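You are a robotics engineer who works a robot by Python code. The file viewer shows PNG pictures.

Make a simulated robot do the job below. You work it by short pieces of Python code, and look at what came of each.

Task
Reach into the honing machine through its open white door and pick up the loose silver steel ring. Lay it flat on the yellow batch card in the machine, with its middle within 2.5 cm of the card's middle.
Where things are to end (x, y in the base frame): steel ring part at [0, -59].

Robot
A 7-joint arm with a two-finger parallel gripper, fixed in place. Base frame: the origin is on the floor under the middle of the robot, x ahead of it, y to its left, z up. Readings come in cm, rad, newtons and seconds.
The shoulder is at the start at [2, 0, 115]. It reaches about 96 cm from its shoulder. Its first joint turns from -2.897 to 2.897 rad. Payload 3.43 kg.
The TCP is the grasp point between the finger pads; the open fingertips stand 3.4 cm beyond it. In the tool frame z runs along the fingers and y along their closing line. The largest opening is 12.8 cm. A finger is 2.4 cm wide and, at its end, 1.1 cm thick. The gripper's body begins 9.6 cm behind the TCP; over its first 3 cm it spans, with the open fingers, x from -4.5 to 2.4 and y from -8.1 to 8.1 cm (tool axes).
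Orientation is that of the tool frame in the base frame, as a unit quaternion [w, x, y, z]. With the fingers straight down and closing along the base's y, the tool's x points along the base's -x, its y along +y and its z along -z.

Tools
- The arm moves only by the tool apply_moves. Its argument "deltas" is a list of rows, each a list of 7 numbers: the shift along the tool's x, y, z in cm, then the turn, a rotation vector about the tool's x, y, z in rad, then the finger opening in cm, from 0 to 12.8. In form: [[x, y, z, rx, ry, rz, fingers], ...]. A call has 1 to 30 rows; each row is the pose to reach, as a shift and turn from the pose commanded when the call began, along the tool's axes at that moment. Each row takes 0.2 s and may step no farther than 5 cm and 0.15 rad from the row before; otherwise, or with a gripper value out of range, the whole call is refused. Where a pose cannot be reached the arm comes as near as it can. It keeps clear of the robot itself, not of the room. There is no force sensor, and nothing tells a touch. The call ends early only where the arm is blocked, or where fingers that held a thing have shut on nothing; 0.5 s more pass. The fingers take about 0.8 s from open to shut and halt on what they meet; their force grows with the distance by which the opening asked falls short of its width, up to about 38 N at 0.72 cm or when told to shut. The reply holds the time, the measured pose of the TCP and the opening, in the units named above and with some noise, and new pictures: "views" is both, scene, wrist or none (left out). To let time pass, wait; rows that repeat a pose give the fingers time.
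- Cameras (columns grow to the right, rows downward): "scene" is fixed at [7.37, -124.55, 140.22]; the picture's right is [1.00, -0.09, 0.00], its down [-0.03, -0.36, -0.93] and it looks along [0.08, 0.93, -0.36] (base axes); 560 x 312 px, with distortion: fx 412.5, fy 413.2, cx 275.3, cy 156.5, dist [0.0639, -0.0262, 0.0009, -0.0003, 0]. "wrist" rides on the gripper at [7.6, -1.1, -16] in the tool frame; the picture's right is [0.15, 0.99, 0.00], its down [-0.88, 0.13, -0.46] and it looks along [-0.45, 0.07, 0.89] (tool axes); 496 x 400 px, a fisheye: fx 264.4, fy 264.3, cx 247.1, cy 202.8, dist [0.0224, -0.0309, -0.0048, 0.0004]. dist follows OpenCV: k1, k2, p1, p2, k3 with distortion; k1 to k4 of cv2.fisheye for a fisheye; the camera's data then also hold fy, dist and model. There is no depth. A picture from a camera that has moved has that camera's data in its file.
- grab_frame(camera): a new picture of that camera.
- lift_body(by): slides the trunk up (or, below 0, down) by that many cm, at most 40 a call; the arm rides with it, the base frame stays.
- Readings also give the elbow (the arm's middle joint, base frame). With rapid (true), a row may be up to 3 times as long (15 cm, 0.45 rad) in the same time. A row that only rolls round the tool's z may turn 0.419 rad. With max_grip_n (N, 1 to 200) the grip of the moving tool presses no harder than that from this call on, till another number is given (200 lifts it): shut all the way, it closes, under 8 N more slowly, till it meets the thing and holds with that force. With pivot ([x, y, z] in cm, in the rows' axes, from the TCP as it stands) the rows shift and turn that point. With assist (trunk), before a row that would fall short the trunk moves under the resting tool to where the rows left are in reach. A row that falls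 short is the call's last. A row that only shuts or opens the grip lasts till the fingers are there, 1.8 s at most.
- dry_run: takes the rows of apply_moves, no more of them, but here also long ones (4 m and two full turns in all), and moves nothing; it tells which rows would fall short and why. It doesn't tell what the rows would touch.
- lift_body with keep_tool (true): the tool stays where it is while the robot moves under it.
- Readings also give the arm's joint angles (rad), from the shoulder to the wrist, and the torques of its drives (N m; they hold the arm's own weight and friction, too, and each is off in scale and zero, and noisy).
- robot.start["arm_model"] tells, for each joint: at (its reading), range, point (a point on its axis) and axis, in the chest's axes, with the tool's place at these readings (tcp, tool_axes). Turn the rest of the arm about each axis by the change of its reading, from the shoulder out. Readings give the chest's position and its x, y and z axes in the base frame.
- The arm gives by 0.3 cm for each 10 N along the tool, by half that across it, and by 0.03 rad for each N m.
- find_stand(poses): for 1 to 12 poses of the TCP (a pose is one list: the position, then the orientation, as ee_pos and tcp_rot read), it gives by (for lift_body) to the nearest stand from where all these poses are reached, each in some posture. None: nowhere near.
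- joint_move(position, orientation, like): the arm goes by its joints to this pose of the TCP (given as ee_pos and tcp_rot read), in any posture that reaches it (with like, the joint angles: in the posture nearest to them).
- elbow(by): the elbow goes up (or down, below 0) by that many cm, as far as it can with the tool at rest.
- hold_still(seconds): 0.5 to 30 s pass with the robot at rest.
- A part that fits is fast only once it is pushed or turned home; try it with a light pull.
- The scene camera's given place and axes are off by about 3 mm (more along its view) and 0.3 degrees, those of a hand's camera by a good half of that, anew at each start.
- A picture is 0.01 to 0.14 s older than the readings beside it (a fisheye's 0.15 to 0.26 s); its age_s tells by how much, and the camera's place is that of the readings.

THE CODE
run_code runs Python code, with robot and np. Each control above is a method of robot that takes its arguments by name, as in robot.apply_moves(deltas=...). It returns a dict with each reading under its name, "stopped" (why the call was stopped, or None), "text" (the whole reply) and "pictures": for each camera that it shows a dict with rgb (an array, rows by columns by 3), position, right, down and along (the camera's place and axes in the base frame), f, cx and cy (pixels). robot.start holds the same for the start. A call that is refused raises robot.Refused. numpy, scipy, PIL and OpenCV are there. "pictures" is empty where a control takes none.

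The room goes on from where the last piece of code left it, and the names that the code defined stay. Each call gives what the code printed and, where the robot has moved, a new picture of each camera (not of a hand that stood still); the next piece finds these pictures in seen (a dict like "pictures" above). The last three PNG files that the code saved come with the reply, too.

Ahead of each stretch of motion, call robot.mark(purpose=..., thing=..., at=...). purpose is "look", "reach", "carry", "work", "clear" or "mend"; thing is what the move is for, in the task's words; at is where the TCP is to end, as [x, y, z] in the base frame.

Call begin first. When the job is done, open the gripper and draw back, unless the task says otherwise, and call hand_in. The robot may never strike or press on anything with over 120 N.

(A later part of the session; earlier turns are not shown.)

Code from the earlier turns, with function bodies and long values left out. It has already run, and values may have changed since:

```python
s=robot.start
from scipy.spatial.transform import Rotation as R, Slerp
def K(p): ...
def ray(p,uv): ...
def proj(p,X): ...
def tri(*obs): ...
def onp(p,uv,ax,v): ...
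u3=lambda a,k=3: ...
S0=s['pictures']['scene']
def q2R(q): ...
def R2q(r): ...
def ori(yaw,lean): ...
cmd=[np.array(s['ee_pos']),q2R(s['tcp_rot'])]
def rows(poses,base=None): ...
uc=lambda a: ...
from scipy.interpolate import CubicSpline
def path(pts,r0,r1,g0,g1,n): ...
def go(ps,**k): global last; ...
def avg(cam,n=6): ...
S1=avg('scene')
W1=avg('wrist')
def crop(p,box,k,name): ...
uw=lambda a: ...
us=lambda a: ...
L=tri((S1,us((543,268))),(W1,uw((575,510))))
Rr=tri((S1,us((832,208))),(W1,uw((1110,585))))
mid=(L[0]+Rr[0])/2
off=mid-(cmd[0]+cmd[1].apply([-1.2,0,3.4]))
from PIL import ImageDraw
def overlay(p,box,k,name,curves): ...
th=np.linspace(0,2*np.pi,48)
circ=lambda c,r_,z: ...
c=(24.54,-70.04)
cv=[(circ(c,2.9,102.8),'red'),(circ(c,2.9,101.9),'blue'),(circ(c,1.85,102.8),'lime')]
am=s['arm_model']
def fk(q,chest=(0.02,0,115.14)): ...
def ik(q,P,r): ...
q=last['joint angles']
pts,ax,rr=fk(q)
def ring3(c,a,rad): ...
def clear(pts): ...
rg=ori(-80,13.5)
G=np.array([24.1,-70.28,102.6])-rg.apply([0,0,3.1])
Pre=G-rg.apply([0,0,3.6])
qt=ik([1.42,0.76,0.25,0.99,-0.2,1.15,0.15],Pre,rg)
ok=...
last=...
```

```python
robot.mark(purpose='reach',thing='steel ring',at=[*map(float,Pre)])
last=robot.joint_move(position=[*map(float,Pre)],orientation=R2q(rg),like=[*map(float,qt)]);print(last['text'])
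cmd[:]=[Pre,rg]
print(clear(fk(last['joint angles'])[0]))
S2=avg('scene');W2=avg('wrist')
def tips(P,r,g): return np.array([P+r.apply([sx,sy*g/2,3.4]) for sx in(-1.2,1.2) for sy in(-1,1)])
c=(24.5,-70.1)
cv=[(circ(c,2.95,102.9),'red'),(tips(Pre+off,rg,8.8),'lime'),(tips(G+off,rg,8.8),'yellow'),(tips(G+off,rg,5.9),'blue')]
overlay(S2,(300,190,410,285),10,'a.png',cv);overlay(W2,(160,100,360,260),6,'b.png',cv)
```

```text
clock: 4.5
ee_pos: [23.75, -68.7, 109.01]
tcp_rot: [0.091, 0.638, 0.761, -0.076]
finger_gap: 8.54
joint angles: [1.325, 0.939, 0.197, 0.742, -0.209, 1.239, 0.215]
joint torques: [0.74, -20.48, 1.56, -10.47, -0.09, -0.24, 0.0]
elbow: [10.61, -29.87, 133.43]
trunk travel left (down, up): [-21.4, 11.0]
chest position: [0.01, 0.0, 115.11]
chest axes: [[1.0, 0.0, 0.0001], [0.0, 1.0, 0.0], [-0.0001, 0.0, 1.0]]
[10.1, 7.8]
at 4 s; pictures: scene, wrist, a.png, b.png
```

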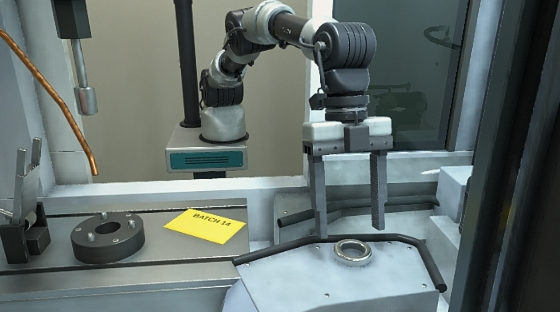

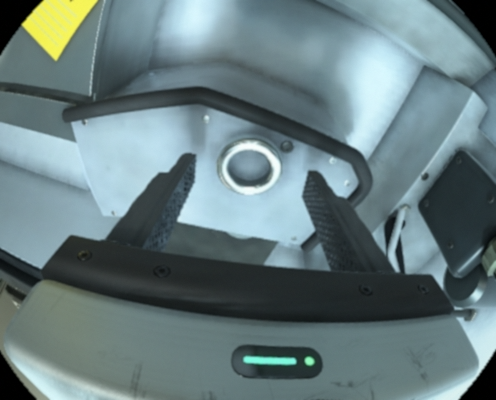

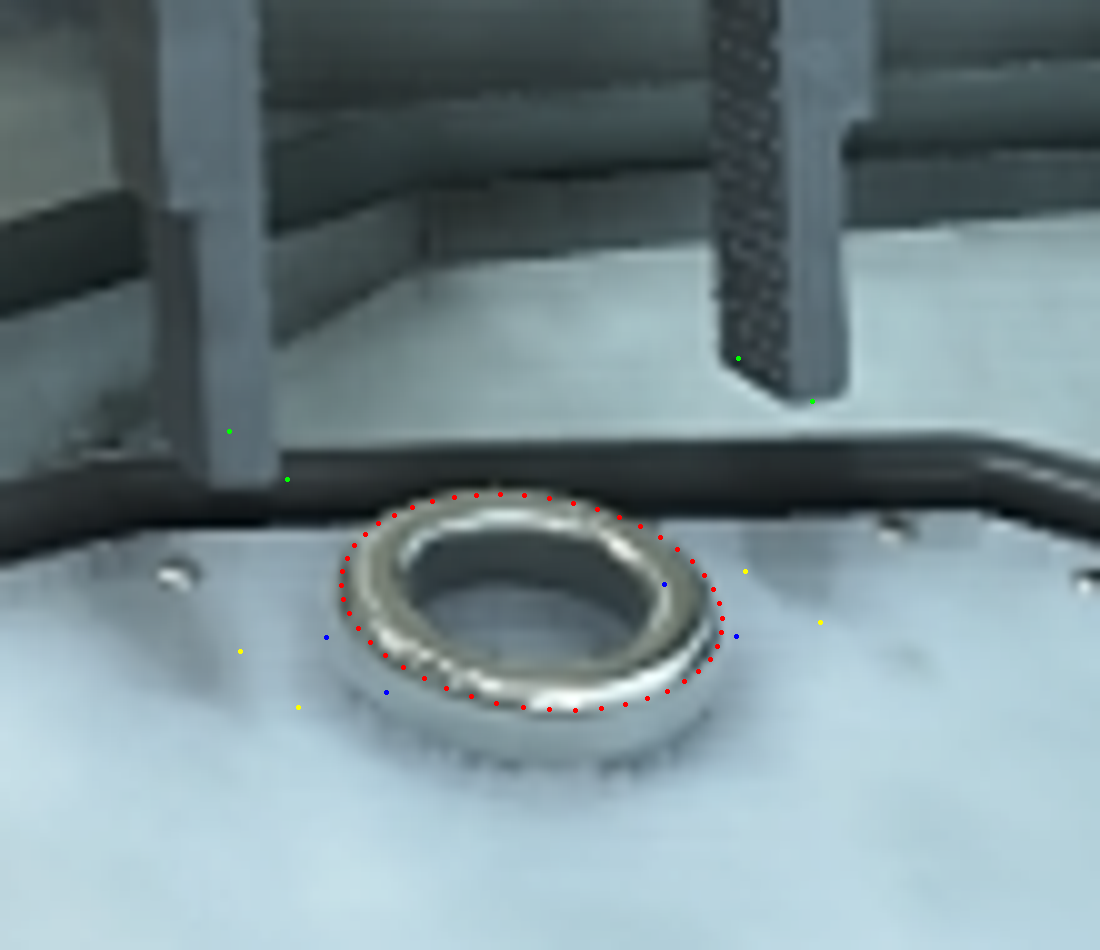

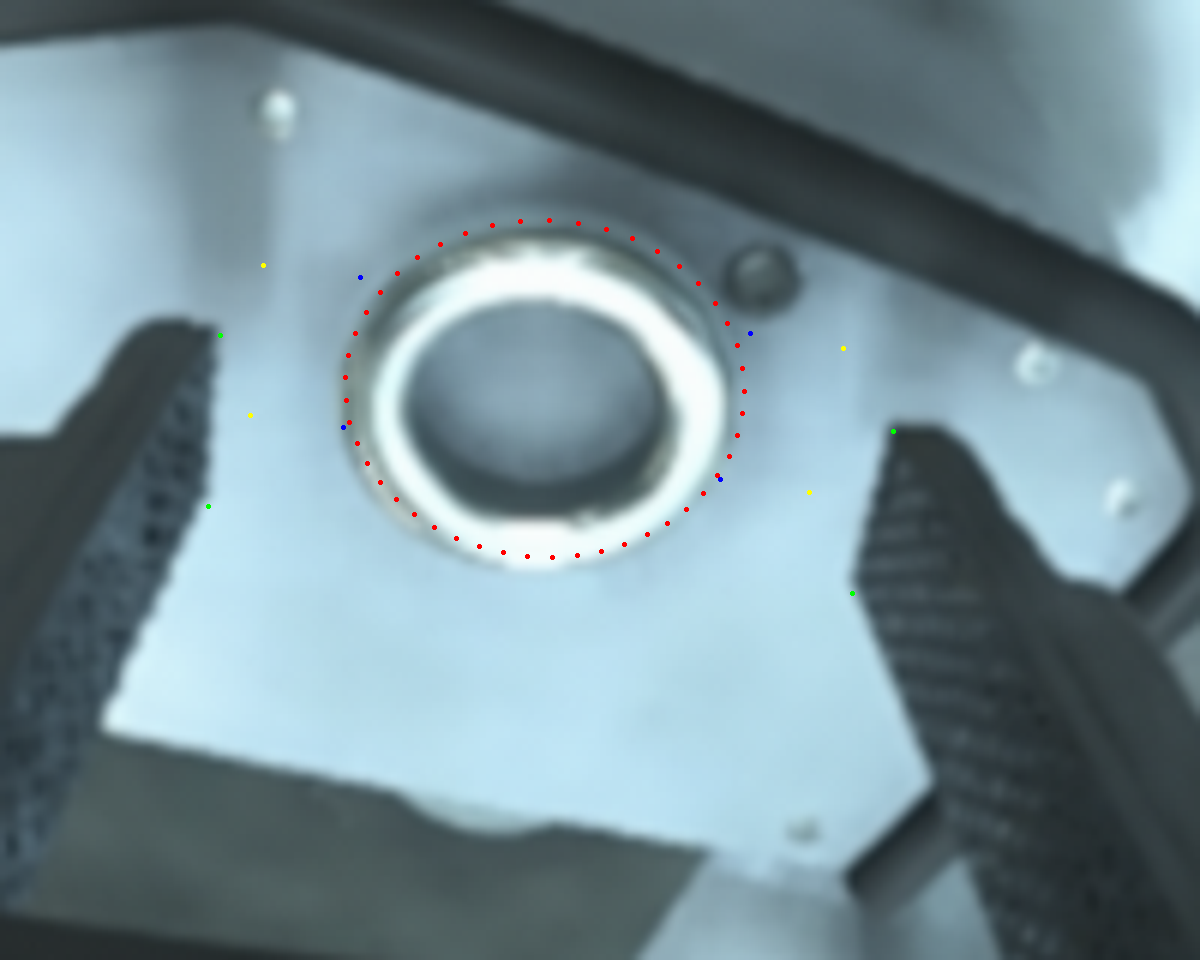

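```python
G=np.array([24.0,-69.7,105.66])
robot.mark(purpose='reach',thing='steel ring',at=[*map(float,G)])
ps=[(Pre+(G-Pre)*t,rg,g) for t,g in[(0.35,8.3),(0.7,8.0),(0.92,7.7),(1,7.7)]]+[(G,rg,0)]
go(ps,max_grip_n=25)
S3=avg('scene');W3=avg('wrist')
crop(S3,(300,190,410,285),10,'a.png');crop(W3,(160,100,360,260),6,'b.png');print(clear(fk(last['joint angles'])[0]))
```

```text
clock: 6.5
ee_pos: [24.07, -69.68, 105.61]
tcp_rot: [0.091, 0.639, 0.76, -0.076]
finger_gap: 5.96
joint angles: [1.319, 0.998, 0.187, 0.73, -0.208, 1.192, 0.215]
joint torques: [0.51, -20.38, 1.18, -10.47, -0.05, -0.01, -0.04]
elbow: [10.54, -31.17, 131.65]
joints allow a turn about the tool's z of: [2.967, -3.316]
trunk travel left (down, up): [-21.4, 11.0]
chest position: [0.02, 0.0, 115.11]
chest axes: [[1.0, 0.0, 0.0], [0.0, 1.0, 0.0], [0.0, 0.0, 1.0]]
[10.0, 7.8]
at 7 s; pictures: scene, wrist, a.png, b.png
```

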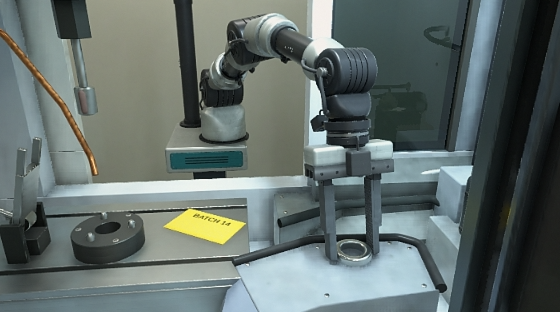

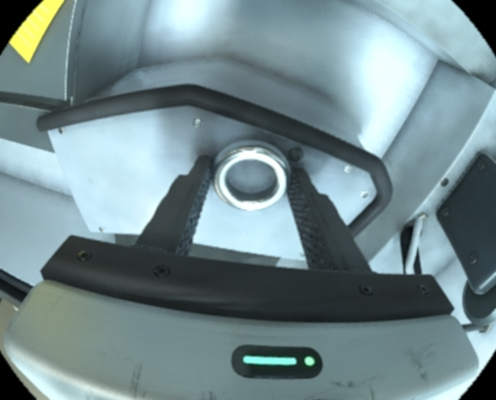

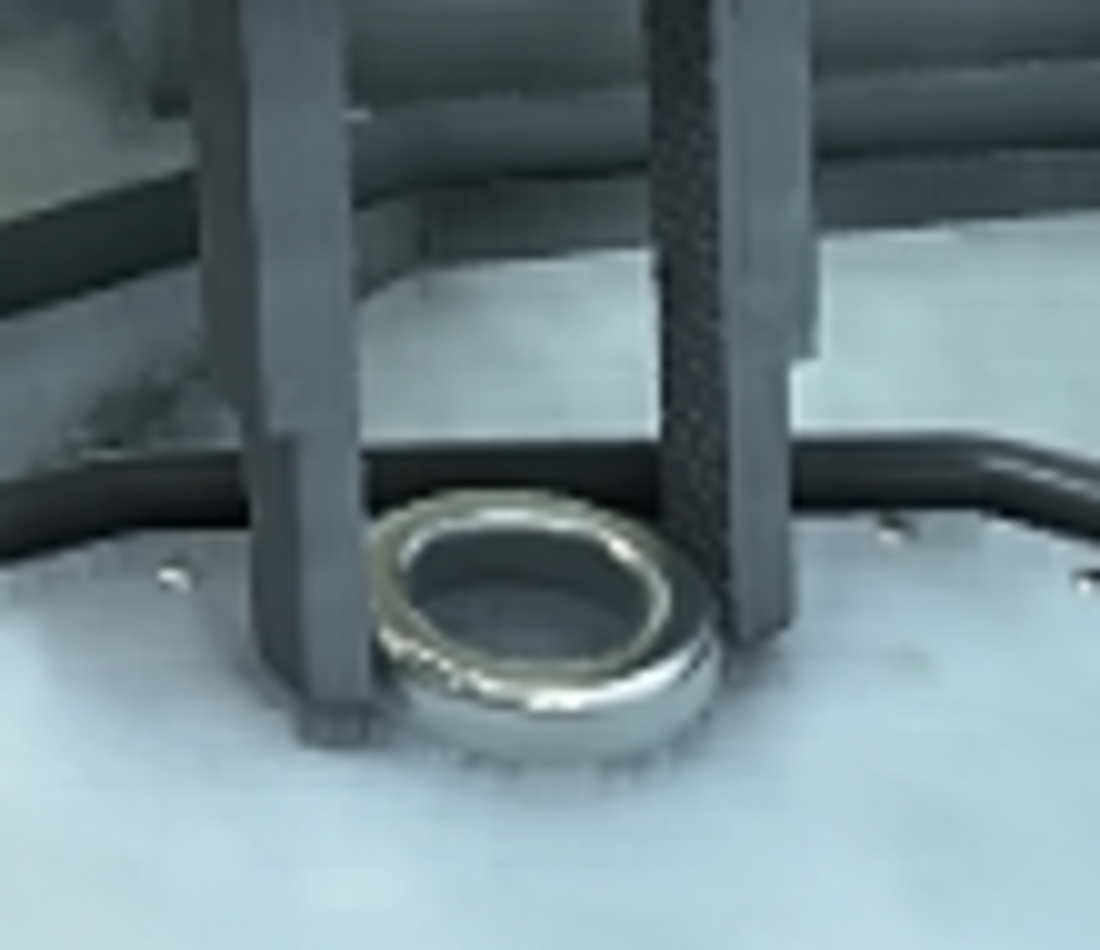

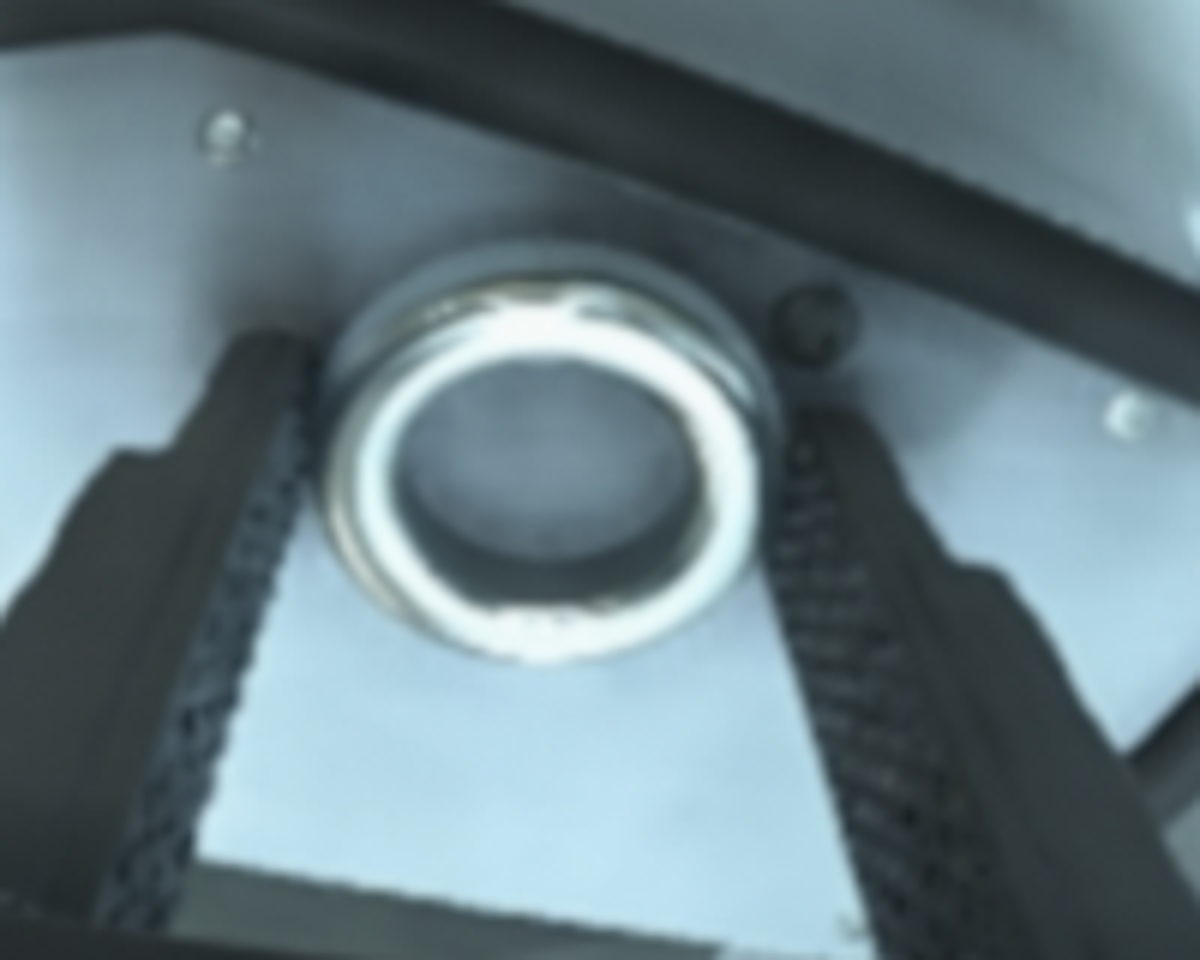

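```python
rp=ori(-90,13.5)
Pl=np.array([-0.15,-58.2,105.7])
up=[(G+[0,0.1,1.0],rg,0),(G+[-0.2,0.3,2.8],rg,0)]
pts_=np.array([G+[-0.2,0.3,2.8],[21.5,-68.2,110.4],[12,-63.8,111],[2.5,-59.4,109.8],Pl+[0,0,1.5]])
d=np.r_[0,np.cumsum(np.linalg.norm(np.diff(pts_,axis=0),axis=1))];d/=d[-1];cs=CubicSpline(d,pts_,bc_type='natural')
v=np.array([2.4,3.3,4,4,4,4,3.4,2.4,1.2]);t=np.clip(np.cumsum(v)/v.sum(),0,1)
ps=up+[(cs(x),ori(-80-10*x,13.5),0) for x in t]
print(np.array([p[0] for p in ps]).round(1));dr=robot.dry_run(deltas=rows(ps))['text'];print(dr)
if 'every row' in dr:
    robot.mark(purpose='carry',thing='steel ring',at=[*map(float,Pl)])
    go(ps)
    S4=avg('scene');W4=avg('wrist')
    crop(S4,(150,170,270,260),10,'a.png');crop(W4,(130,70,380,270),6,'b.png')
```

```text
[[ 2.400e+01 -6.960e+01  1.067e+02]
 [ 2.380e+01 -6.940e+01  1.085e+02]
 [ 2.220e+01 -6.850e+01  1.100e+02]
 [ 1.960e+01 -6.730e+01  1.111e+02]
 [ 1.610e+01 -6.560e+01  1.113e+02]
 [ 1.230e+01 -6.390e+01  1.110e+02]
 [ 8.500e+00 -6.220e+01  1.110e+02]
 [ 4.900e+00 -6.050e+01  1.108e+02]
 [ 2.200e+00 -5.930e+01  1.096e+02]
 [ 6.000e-01 -5.850e+01  1.081e+02]
 [-1.000e-01 -5.820e+01  1.072e+02]]
every row is in reach
clock: 9.3
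ee_pos: [-0.1, -58.24, 107.2]
tcp_rot: [0.084, 0.702, 0.702, -0.083]
finger_gap: 5.97
joint angles: [1.735, 0.49, 0.166, 1.583, -0.094, 0.841, 0.028]
joint torques: [-0.11, -15.44, 0.87, -11.37, -0.05, -0.24, 0.01]
elbow: [-0.77, -19.68, 145.02]
joints allow a turn about the tool's z of: [3.665, -3.665]
trunk travel left (down, up): [-21.4, 11.0]
chest position: [0.02, -0.01, 115.12]
chest axes: [[1.0, 0.0, 0.0], [0.0, 1.0, 0.0002], [0.0, -0.0002, 1.0]]
at 9 s; pictures: scene, wrist, a.png, b.png
```

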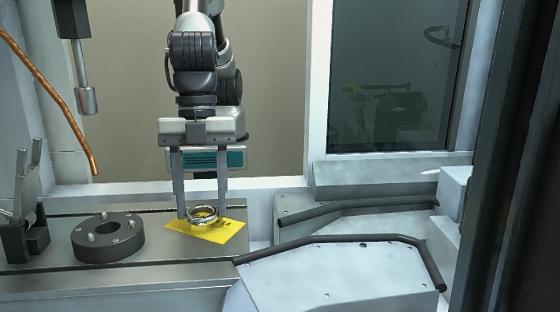

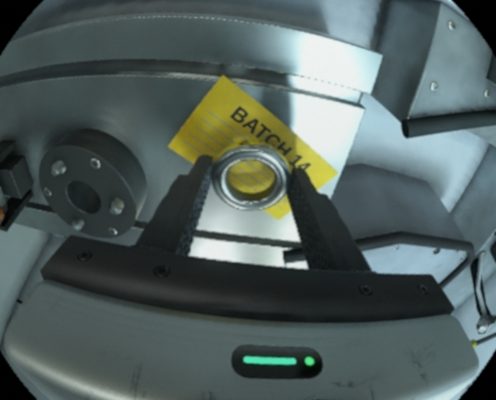

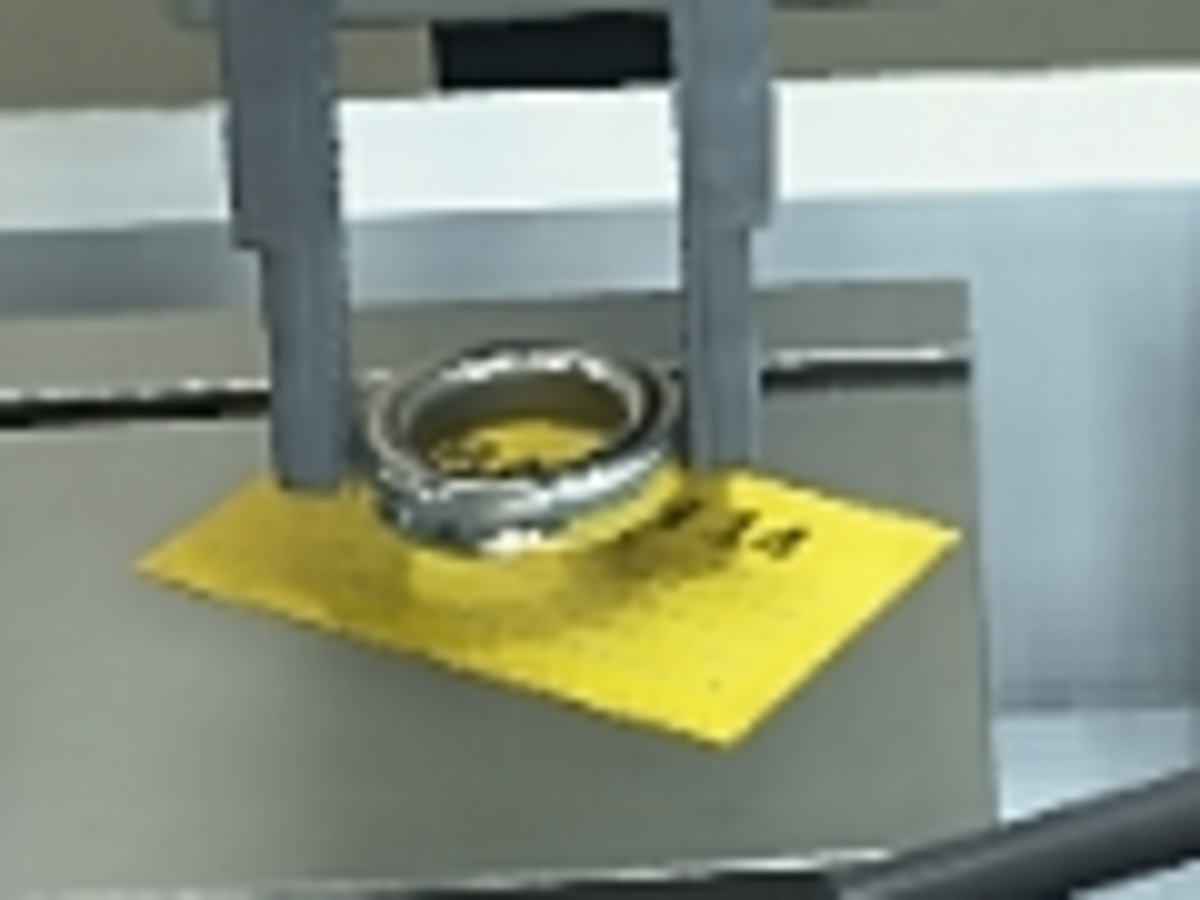

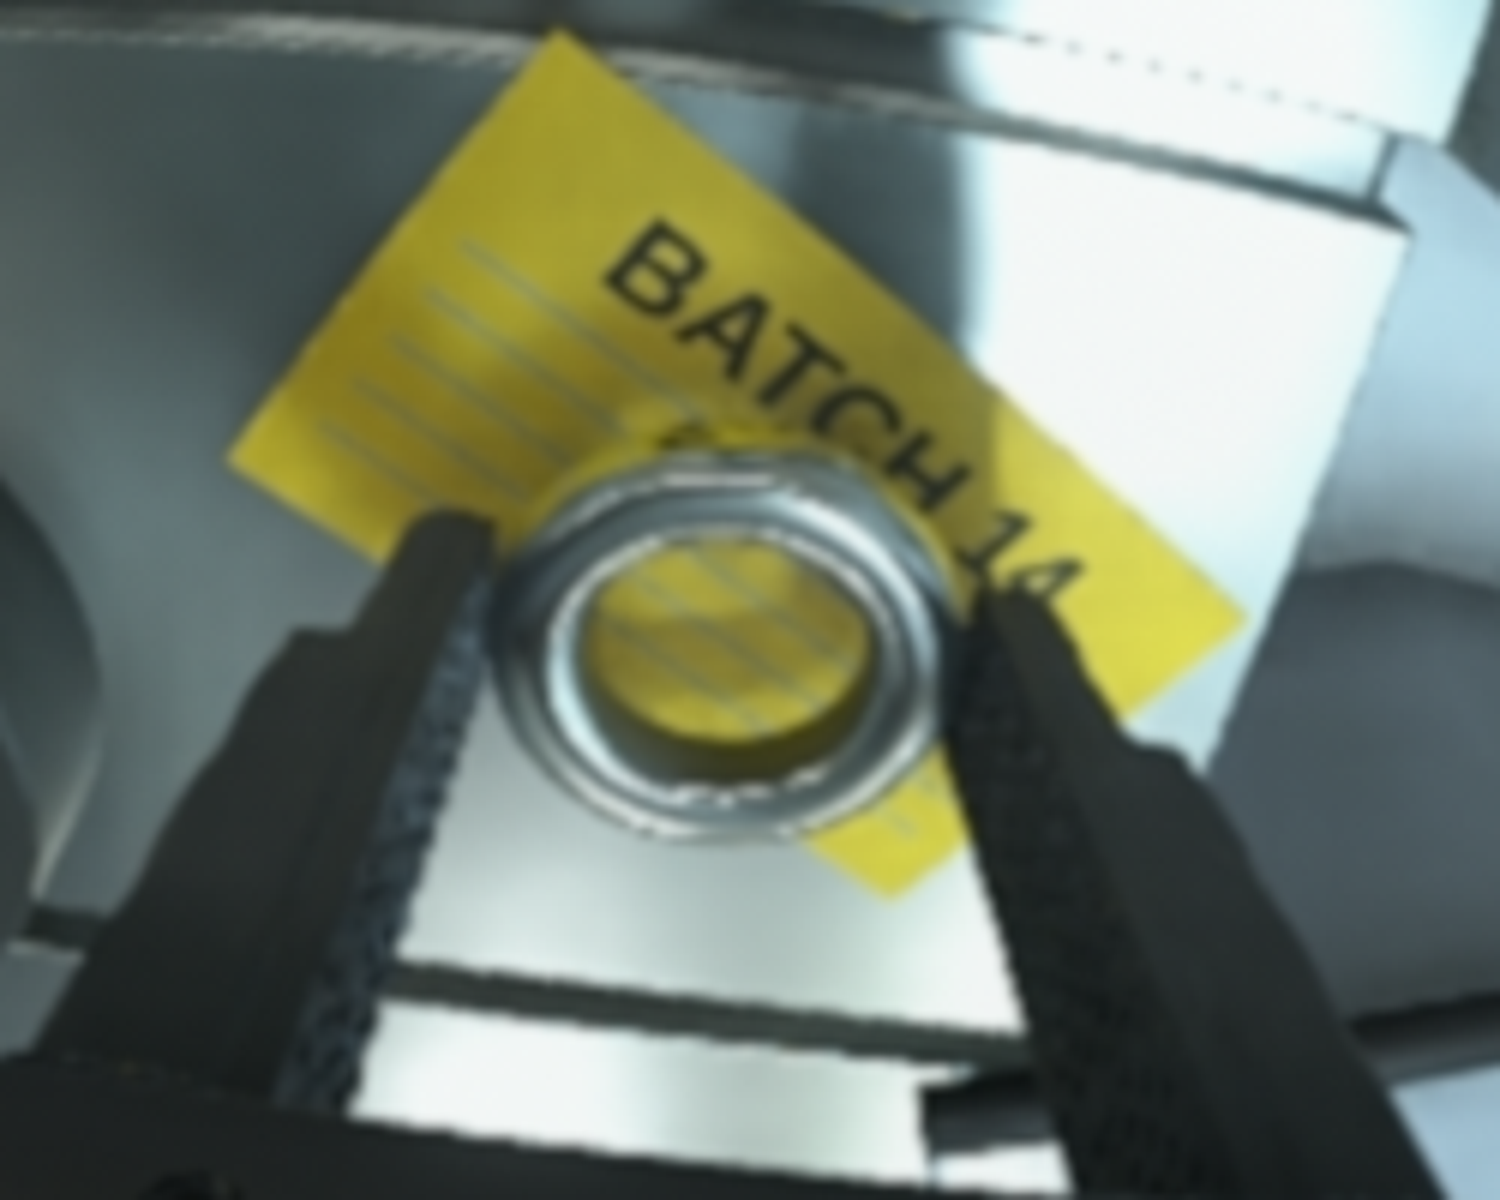

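```python
a4=lambda a:(150+(a[0]+.5)/10-.5,170+(a[1]+.5)/10-.5)
b4=lambda a:(130+(a[0]+.5)/6-.5,70+(a[1]+.5)/6-.5)
C=[tri((S0,u3((567,625))),(W4,b4((560,24)))),tri((S4,a4((963,536))),(W4,b4((1251,622)))),tri((S4,a4((730,748))),(W4,b4((890,904)))),tri((S4,a4((132,569))),(W4,b4((224,461))))]
print(C,np.mean([c[0] for c in C],0))
print('ring',tri((S4,a4((522,420))),(W4,b4((722,661)))))
```

```text
[(array([ -3.03, -51.75, 101.72]), [0.01, 0.01]), (array([  7.91, -58.65, 101.78]), [0.01, 0.01]), (array([  3.86, -65.2 , 101.8 ]), [0.05, 0.05]), (array([ -7.02, -58.36, 101.81]), [0.14, 0.14])] [  0.43   -58.49   101.7775]
ring (array([  0.11, -58.75, 104.6 ]), [0.06, 0.06])
at 9 s; pictures: none, as the robot has not moved
```

```python
P0=cmd[0].copy();Pl=np.array([0.05,-58.1,105.64])
robot.mark(purpose='carry',thing='steel ring',at=[*map(float,Pl)])
go([(P0+(Pl-P0)*t,rp,0) for t in(0.5,0.85,1)])
S5=avg('scene');W5=avg('wrist')
crop(S5,(150,170,270,260),10,'a.png');crop(W5,(130,70,380,270),6,'b.png')
```

```text
clock: 10.2
ee_pos: [-0.02, -58.12, 105.48]
tcp_rot: [0.084, 0.702, 0.702, -0.082]
finger_gap: 5.97
joint angles: [1.728, 0.504, 0.161, 1.609, -0.098, 0.801, 0.033]
joint torques: [0.21, -15.53, 1.02, -10.56, -0.02, -0.38, -0.01]
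elbow: [-0.71, -20.44, 144.66]
joints allow a turn about the tool's z of: [3.665, -3.665]
trunk travel left (down, up): [-21.4, 11.0]
chest position: [0.02, -0.01, 115.12]
chest axes: [[1.0, 0.0, 0.0], [0.0, 1.0, 0.0001], [0.0, -0.0001, 1.0]]
at 10 s; pictures: scene, wrist, a.png, b.png
```

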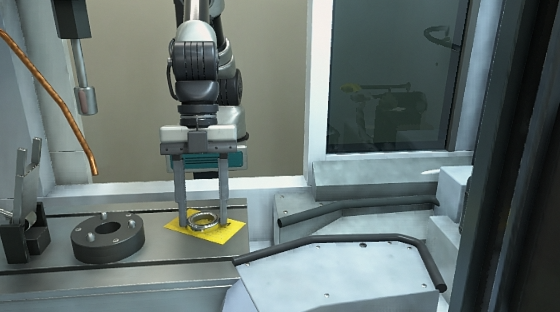

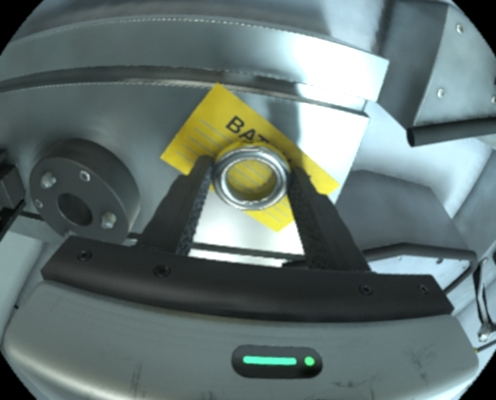

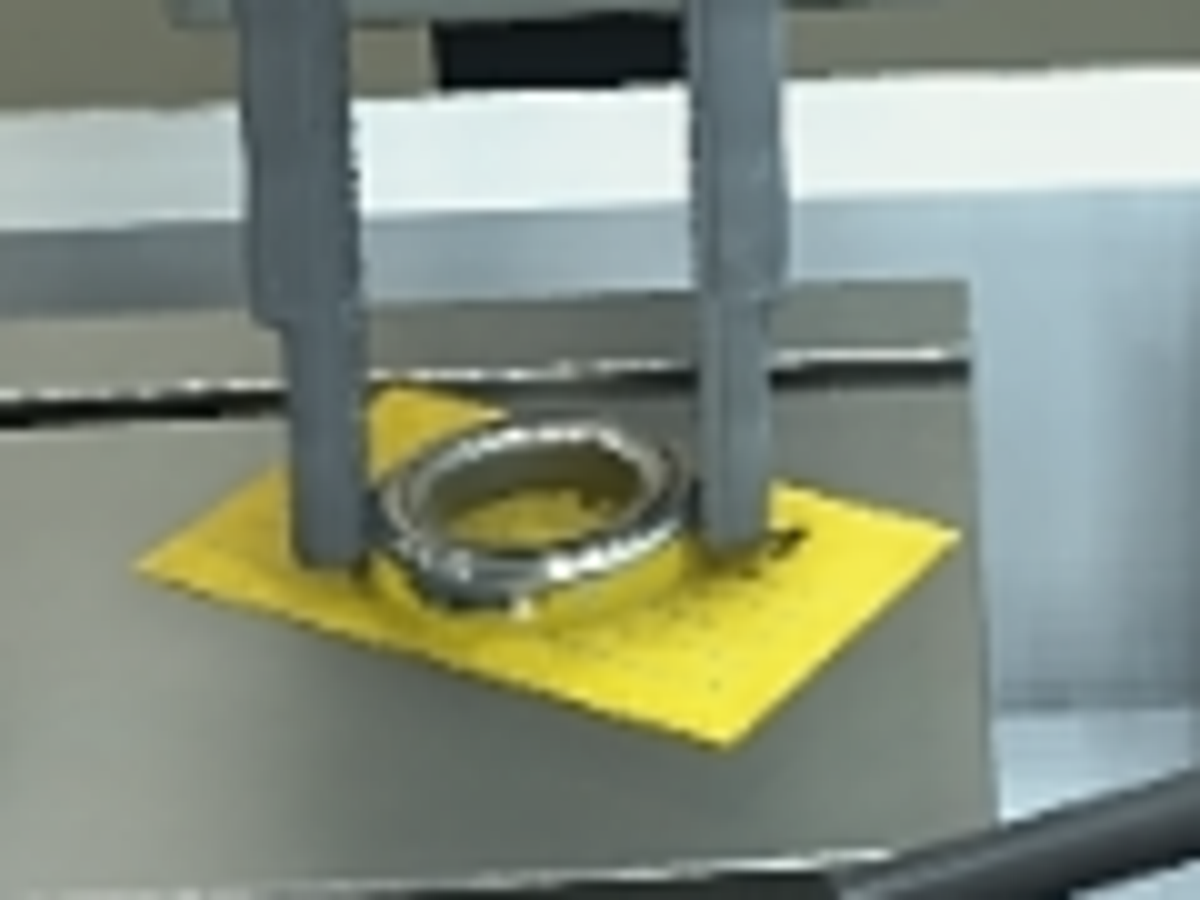

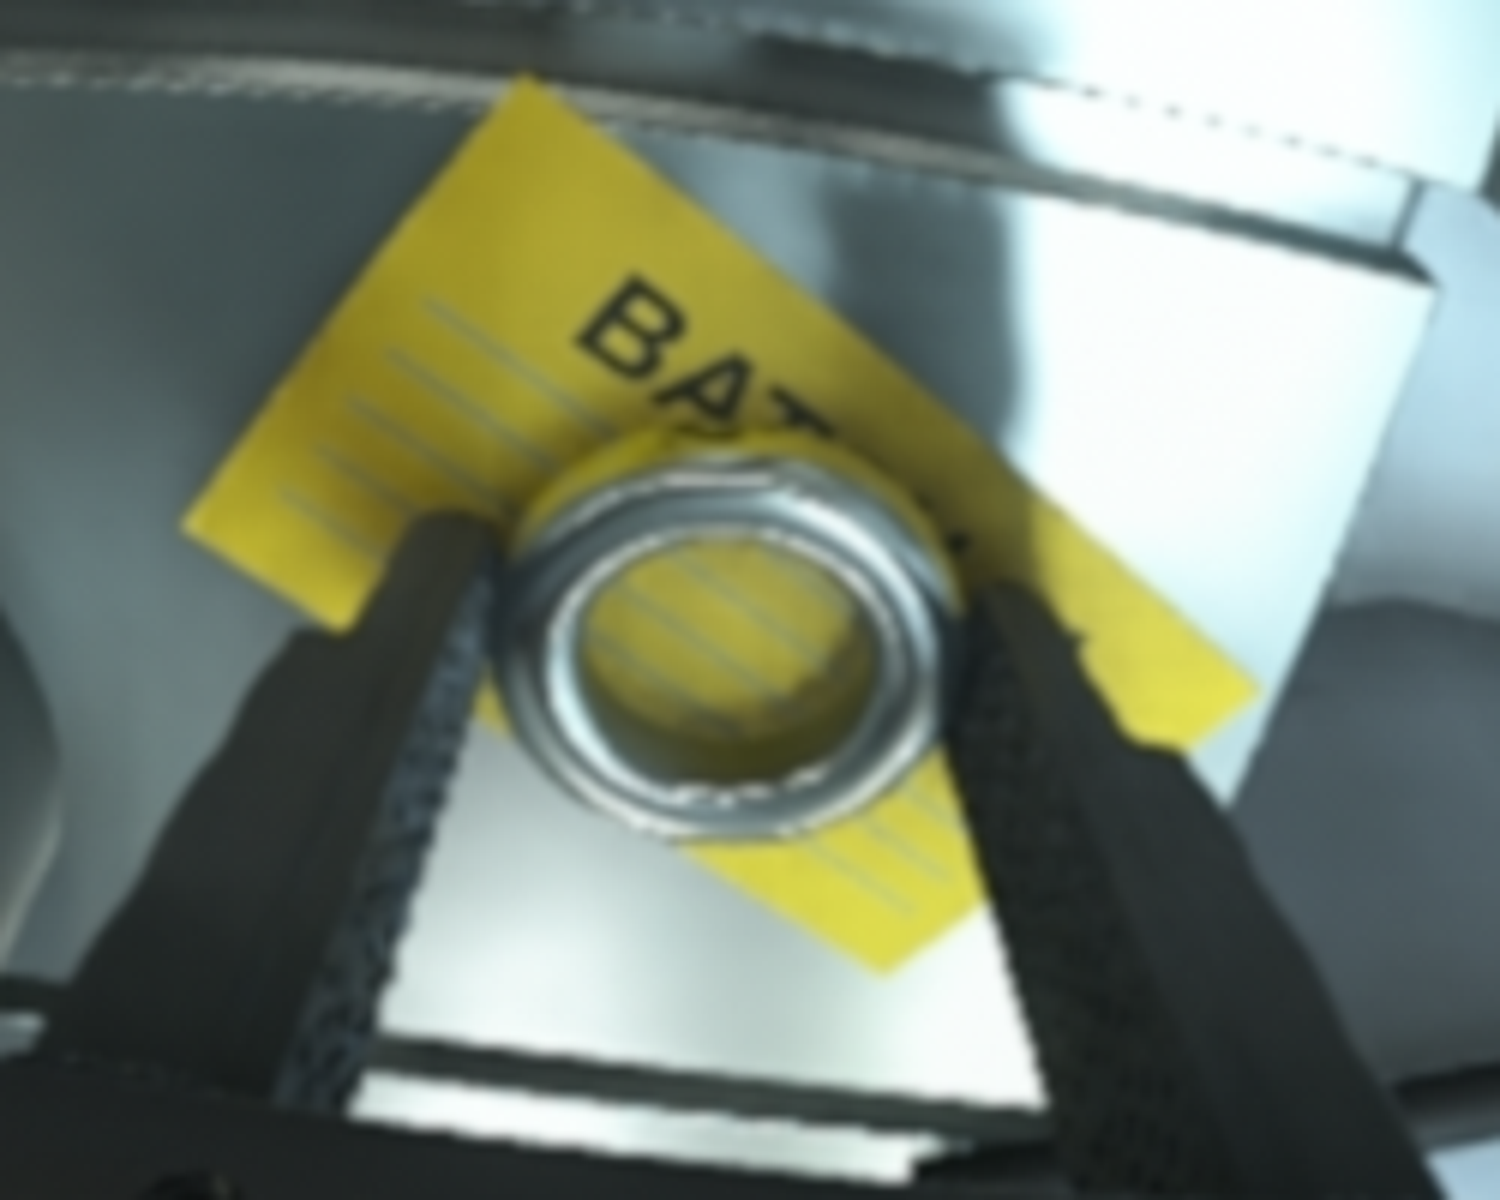

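```python
E=np.array([0,-46,119.])
ps=[(Pl,rp,8.5)]+path([Pl,Pl+[0,0.9,4],E],rp,rp,8.5,8.5,7)
print(np.array([p[0] for p in ps]).round(1).tolist());dr=robot.dry_run(deltas=rows(ps))['text'];print(dr)
if 'every row' in dr:
    robot.mark(purpose='clear',thing='steel ring',at=[*map(float,E)])
    go(ps)
    S6=avg('scene');W6=avg('wrist')
    cv=[(circ((0.35,-58.55),3.0,102.9),'red')]
    overlay(S6,(150,170,270,260),10,'a.png',cv);overlay(W6,(160,110,340,270),7,'b.png',cv)
```

```text
[[0.0, -58.1, 105.6], [0.1, -57.9, 107.0], [0.0, -57.2, 109.7], [0.0, -55.5, 112.5], [0.0, -53.0, 114.8], [0.0, -50.0, 116.8], [0.0, -47.4, 118.3], [0.0, -46.0, 119.0]]
every row is in reach
clock: 12.6
ee_pos: [0.06, -45.86, 119.15]
tcp_rot: [0.085, 0.702, 0.702, -0.083]
finger_gap: 8.47
joint angles: [1.756, 0.056, 0.138, 1.826, 0.005, 1.025, -0.051]
joint torques: [0.38, -8.59, 0.18, -10.97, 0.0, -0.12, -0.08]
elbow: [1.66, -5.73, 150.58]
joints allow a turn about the tool's z of: [2.967, -2.967]
trunk travel left (down, up): [-21.4, 11.0]
chest position: [0.02, 0.0, 115.12]
chest axes: [[1.0, 0.0, 0.0], [0.0, 1.0, 0.0], [0.0, 0.0, 1.0]]
at 13 s; pictures: scene, wrist, a.png, b.png
```

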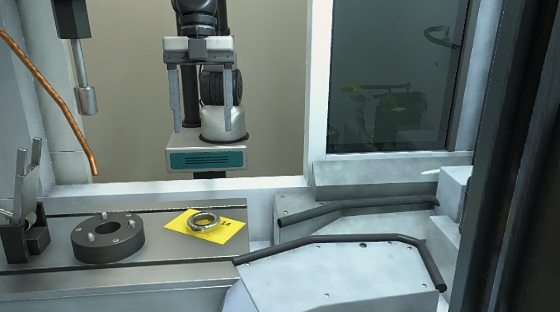

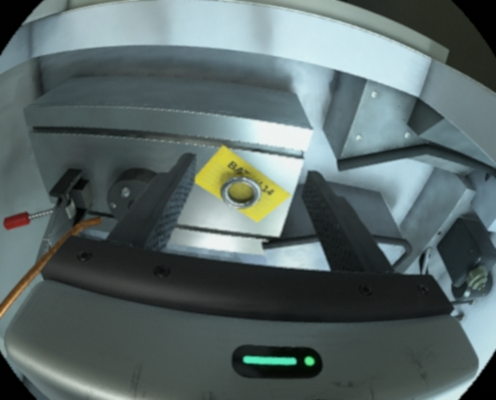

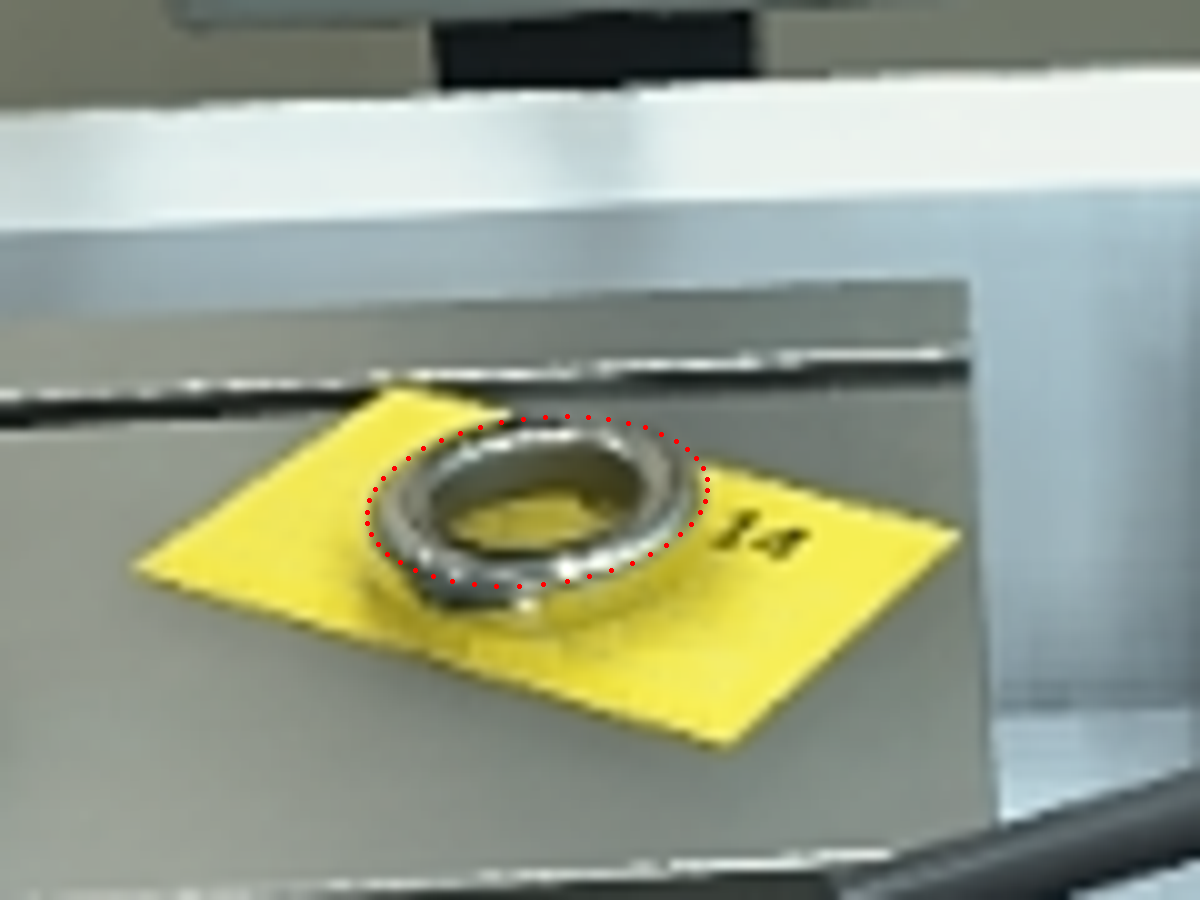

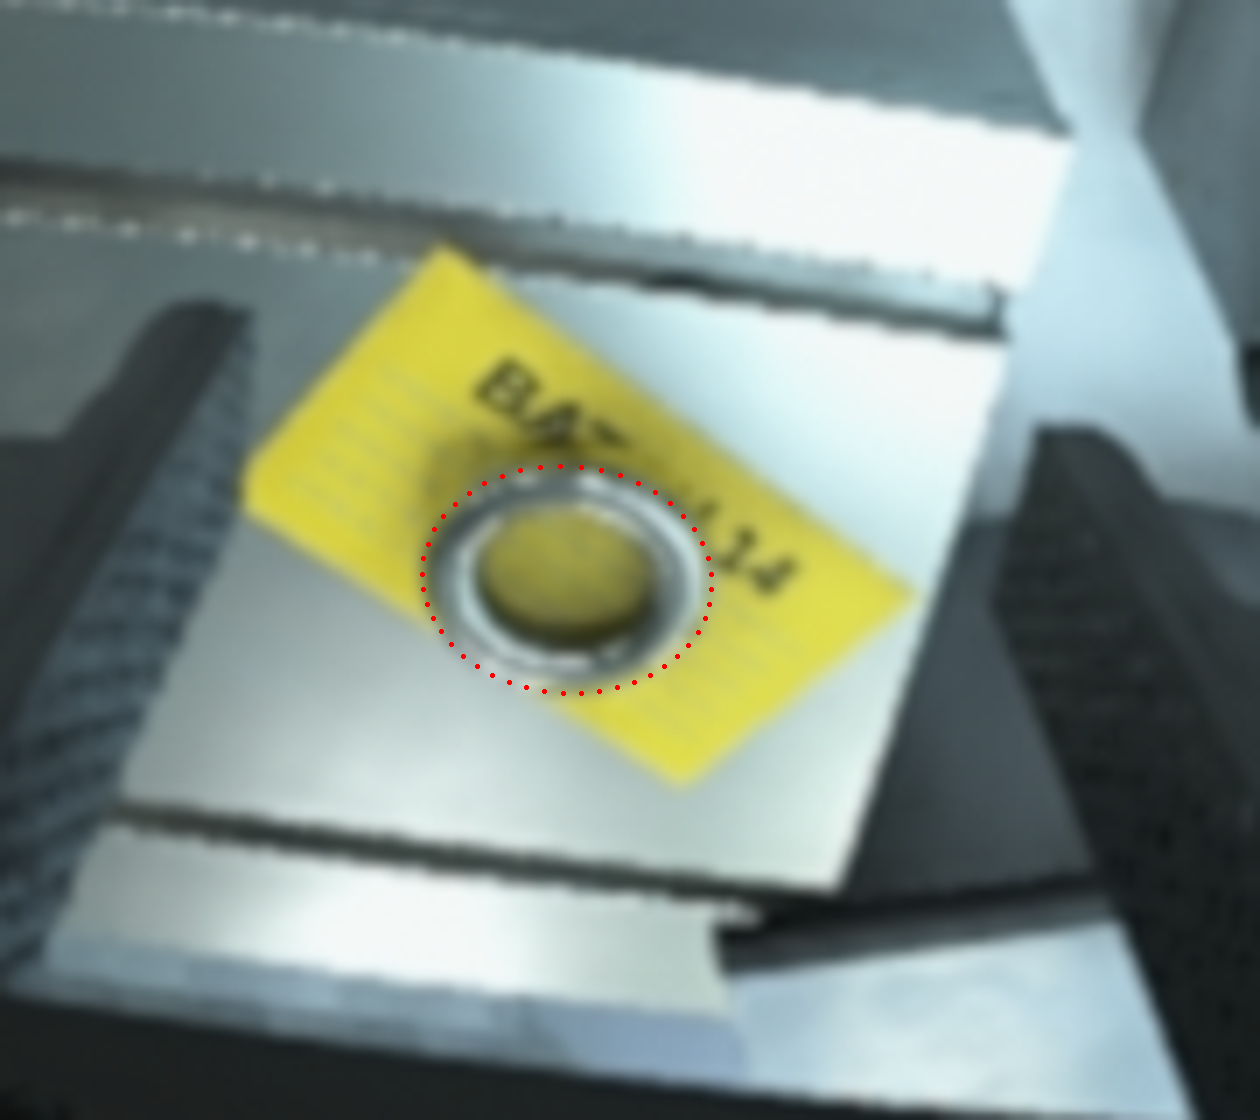

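Request:
hand_in()

```text
Handed in.
```

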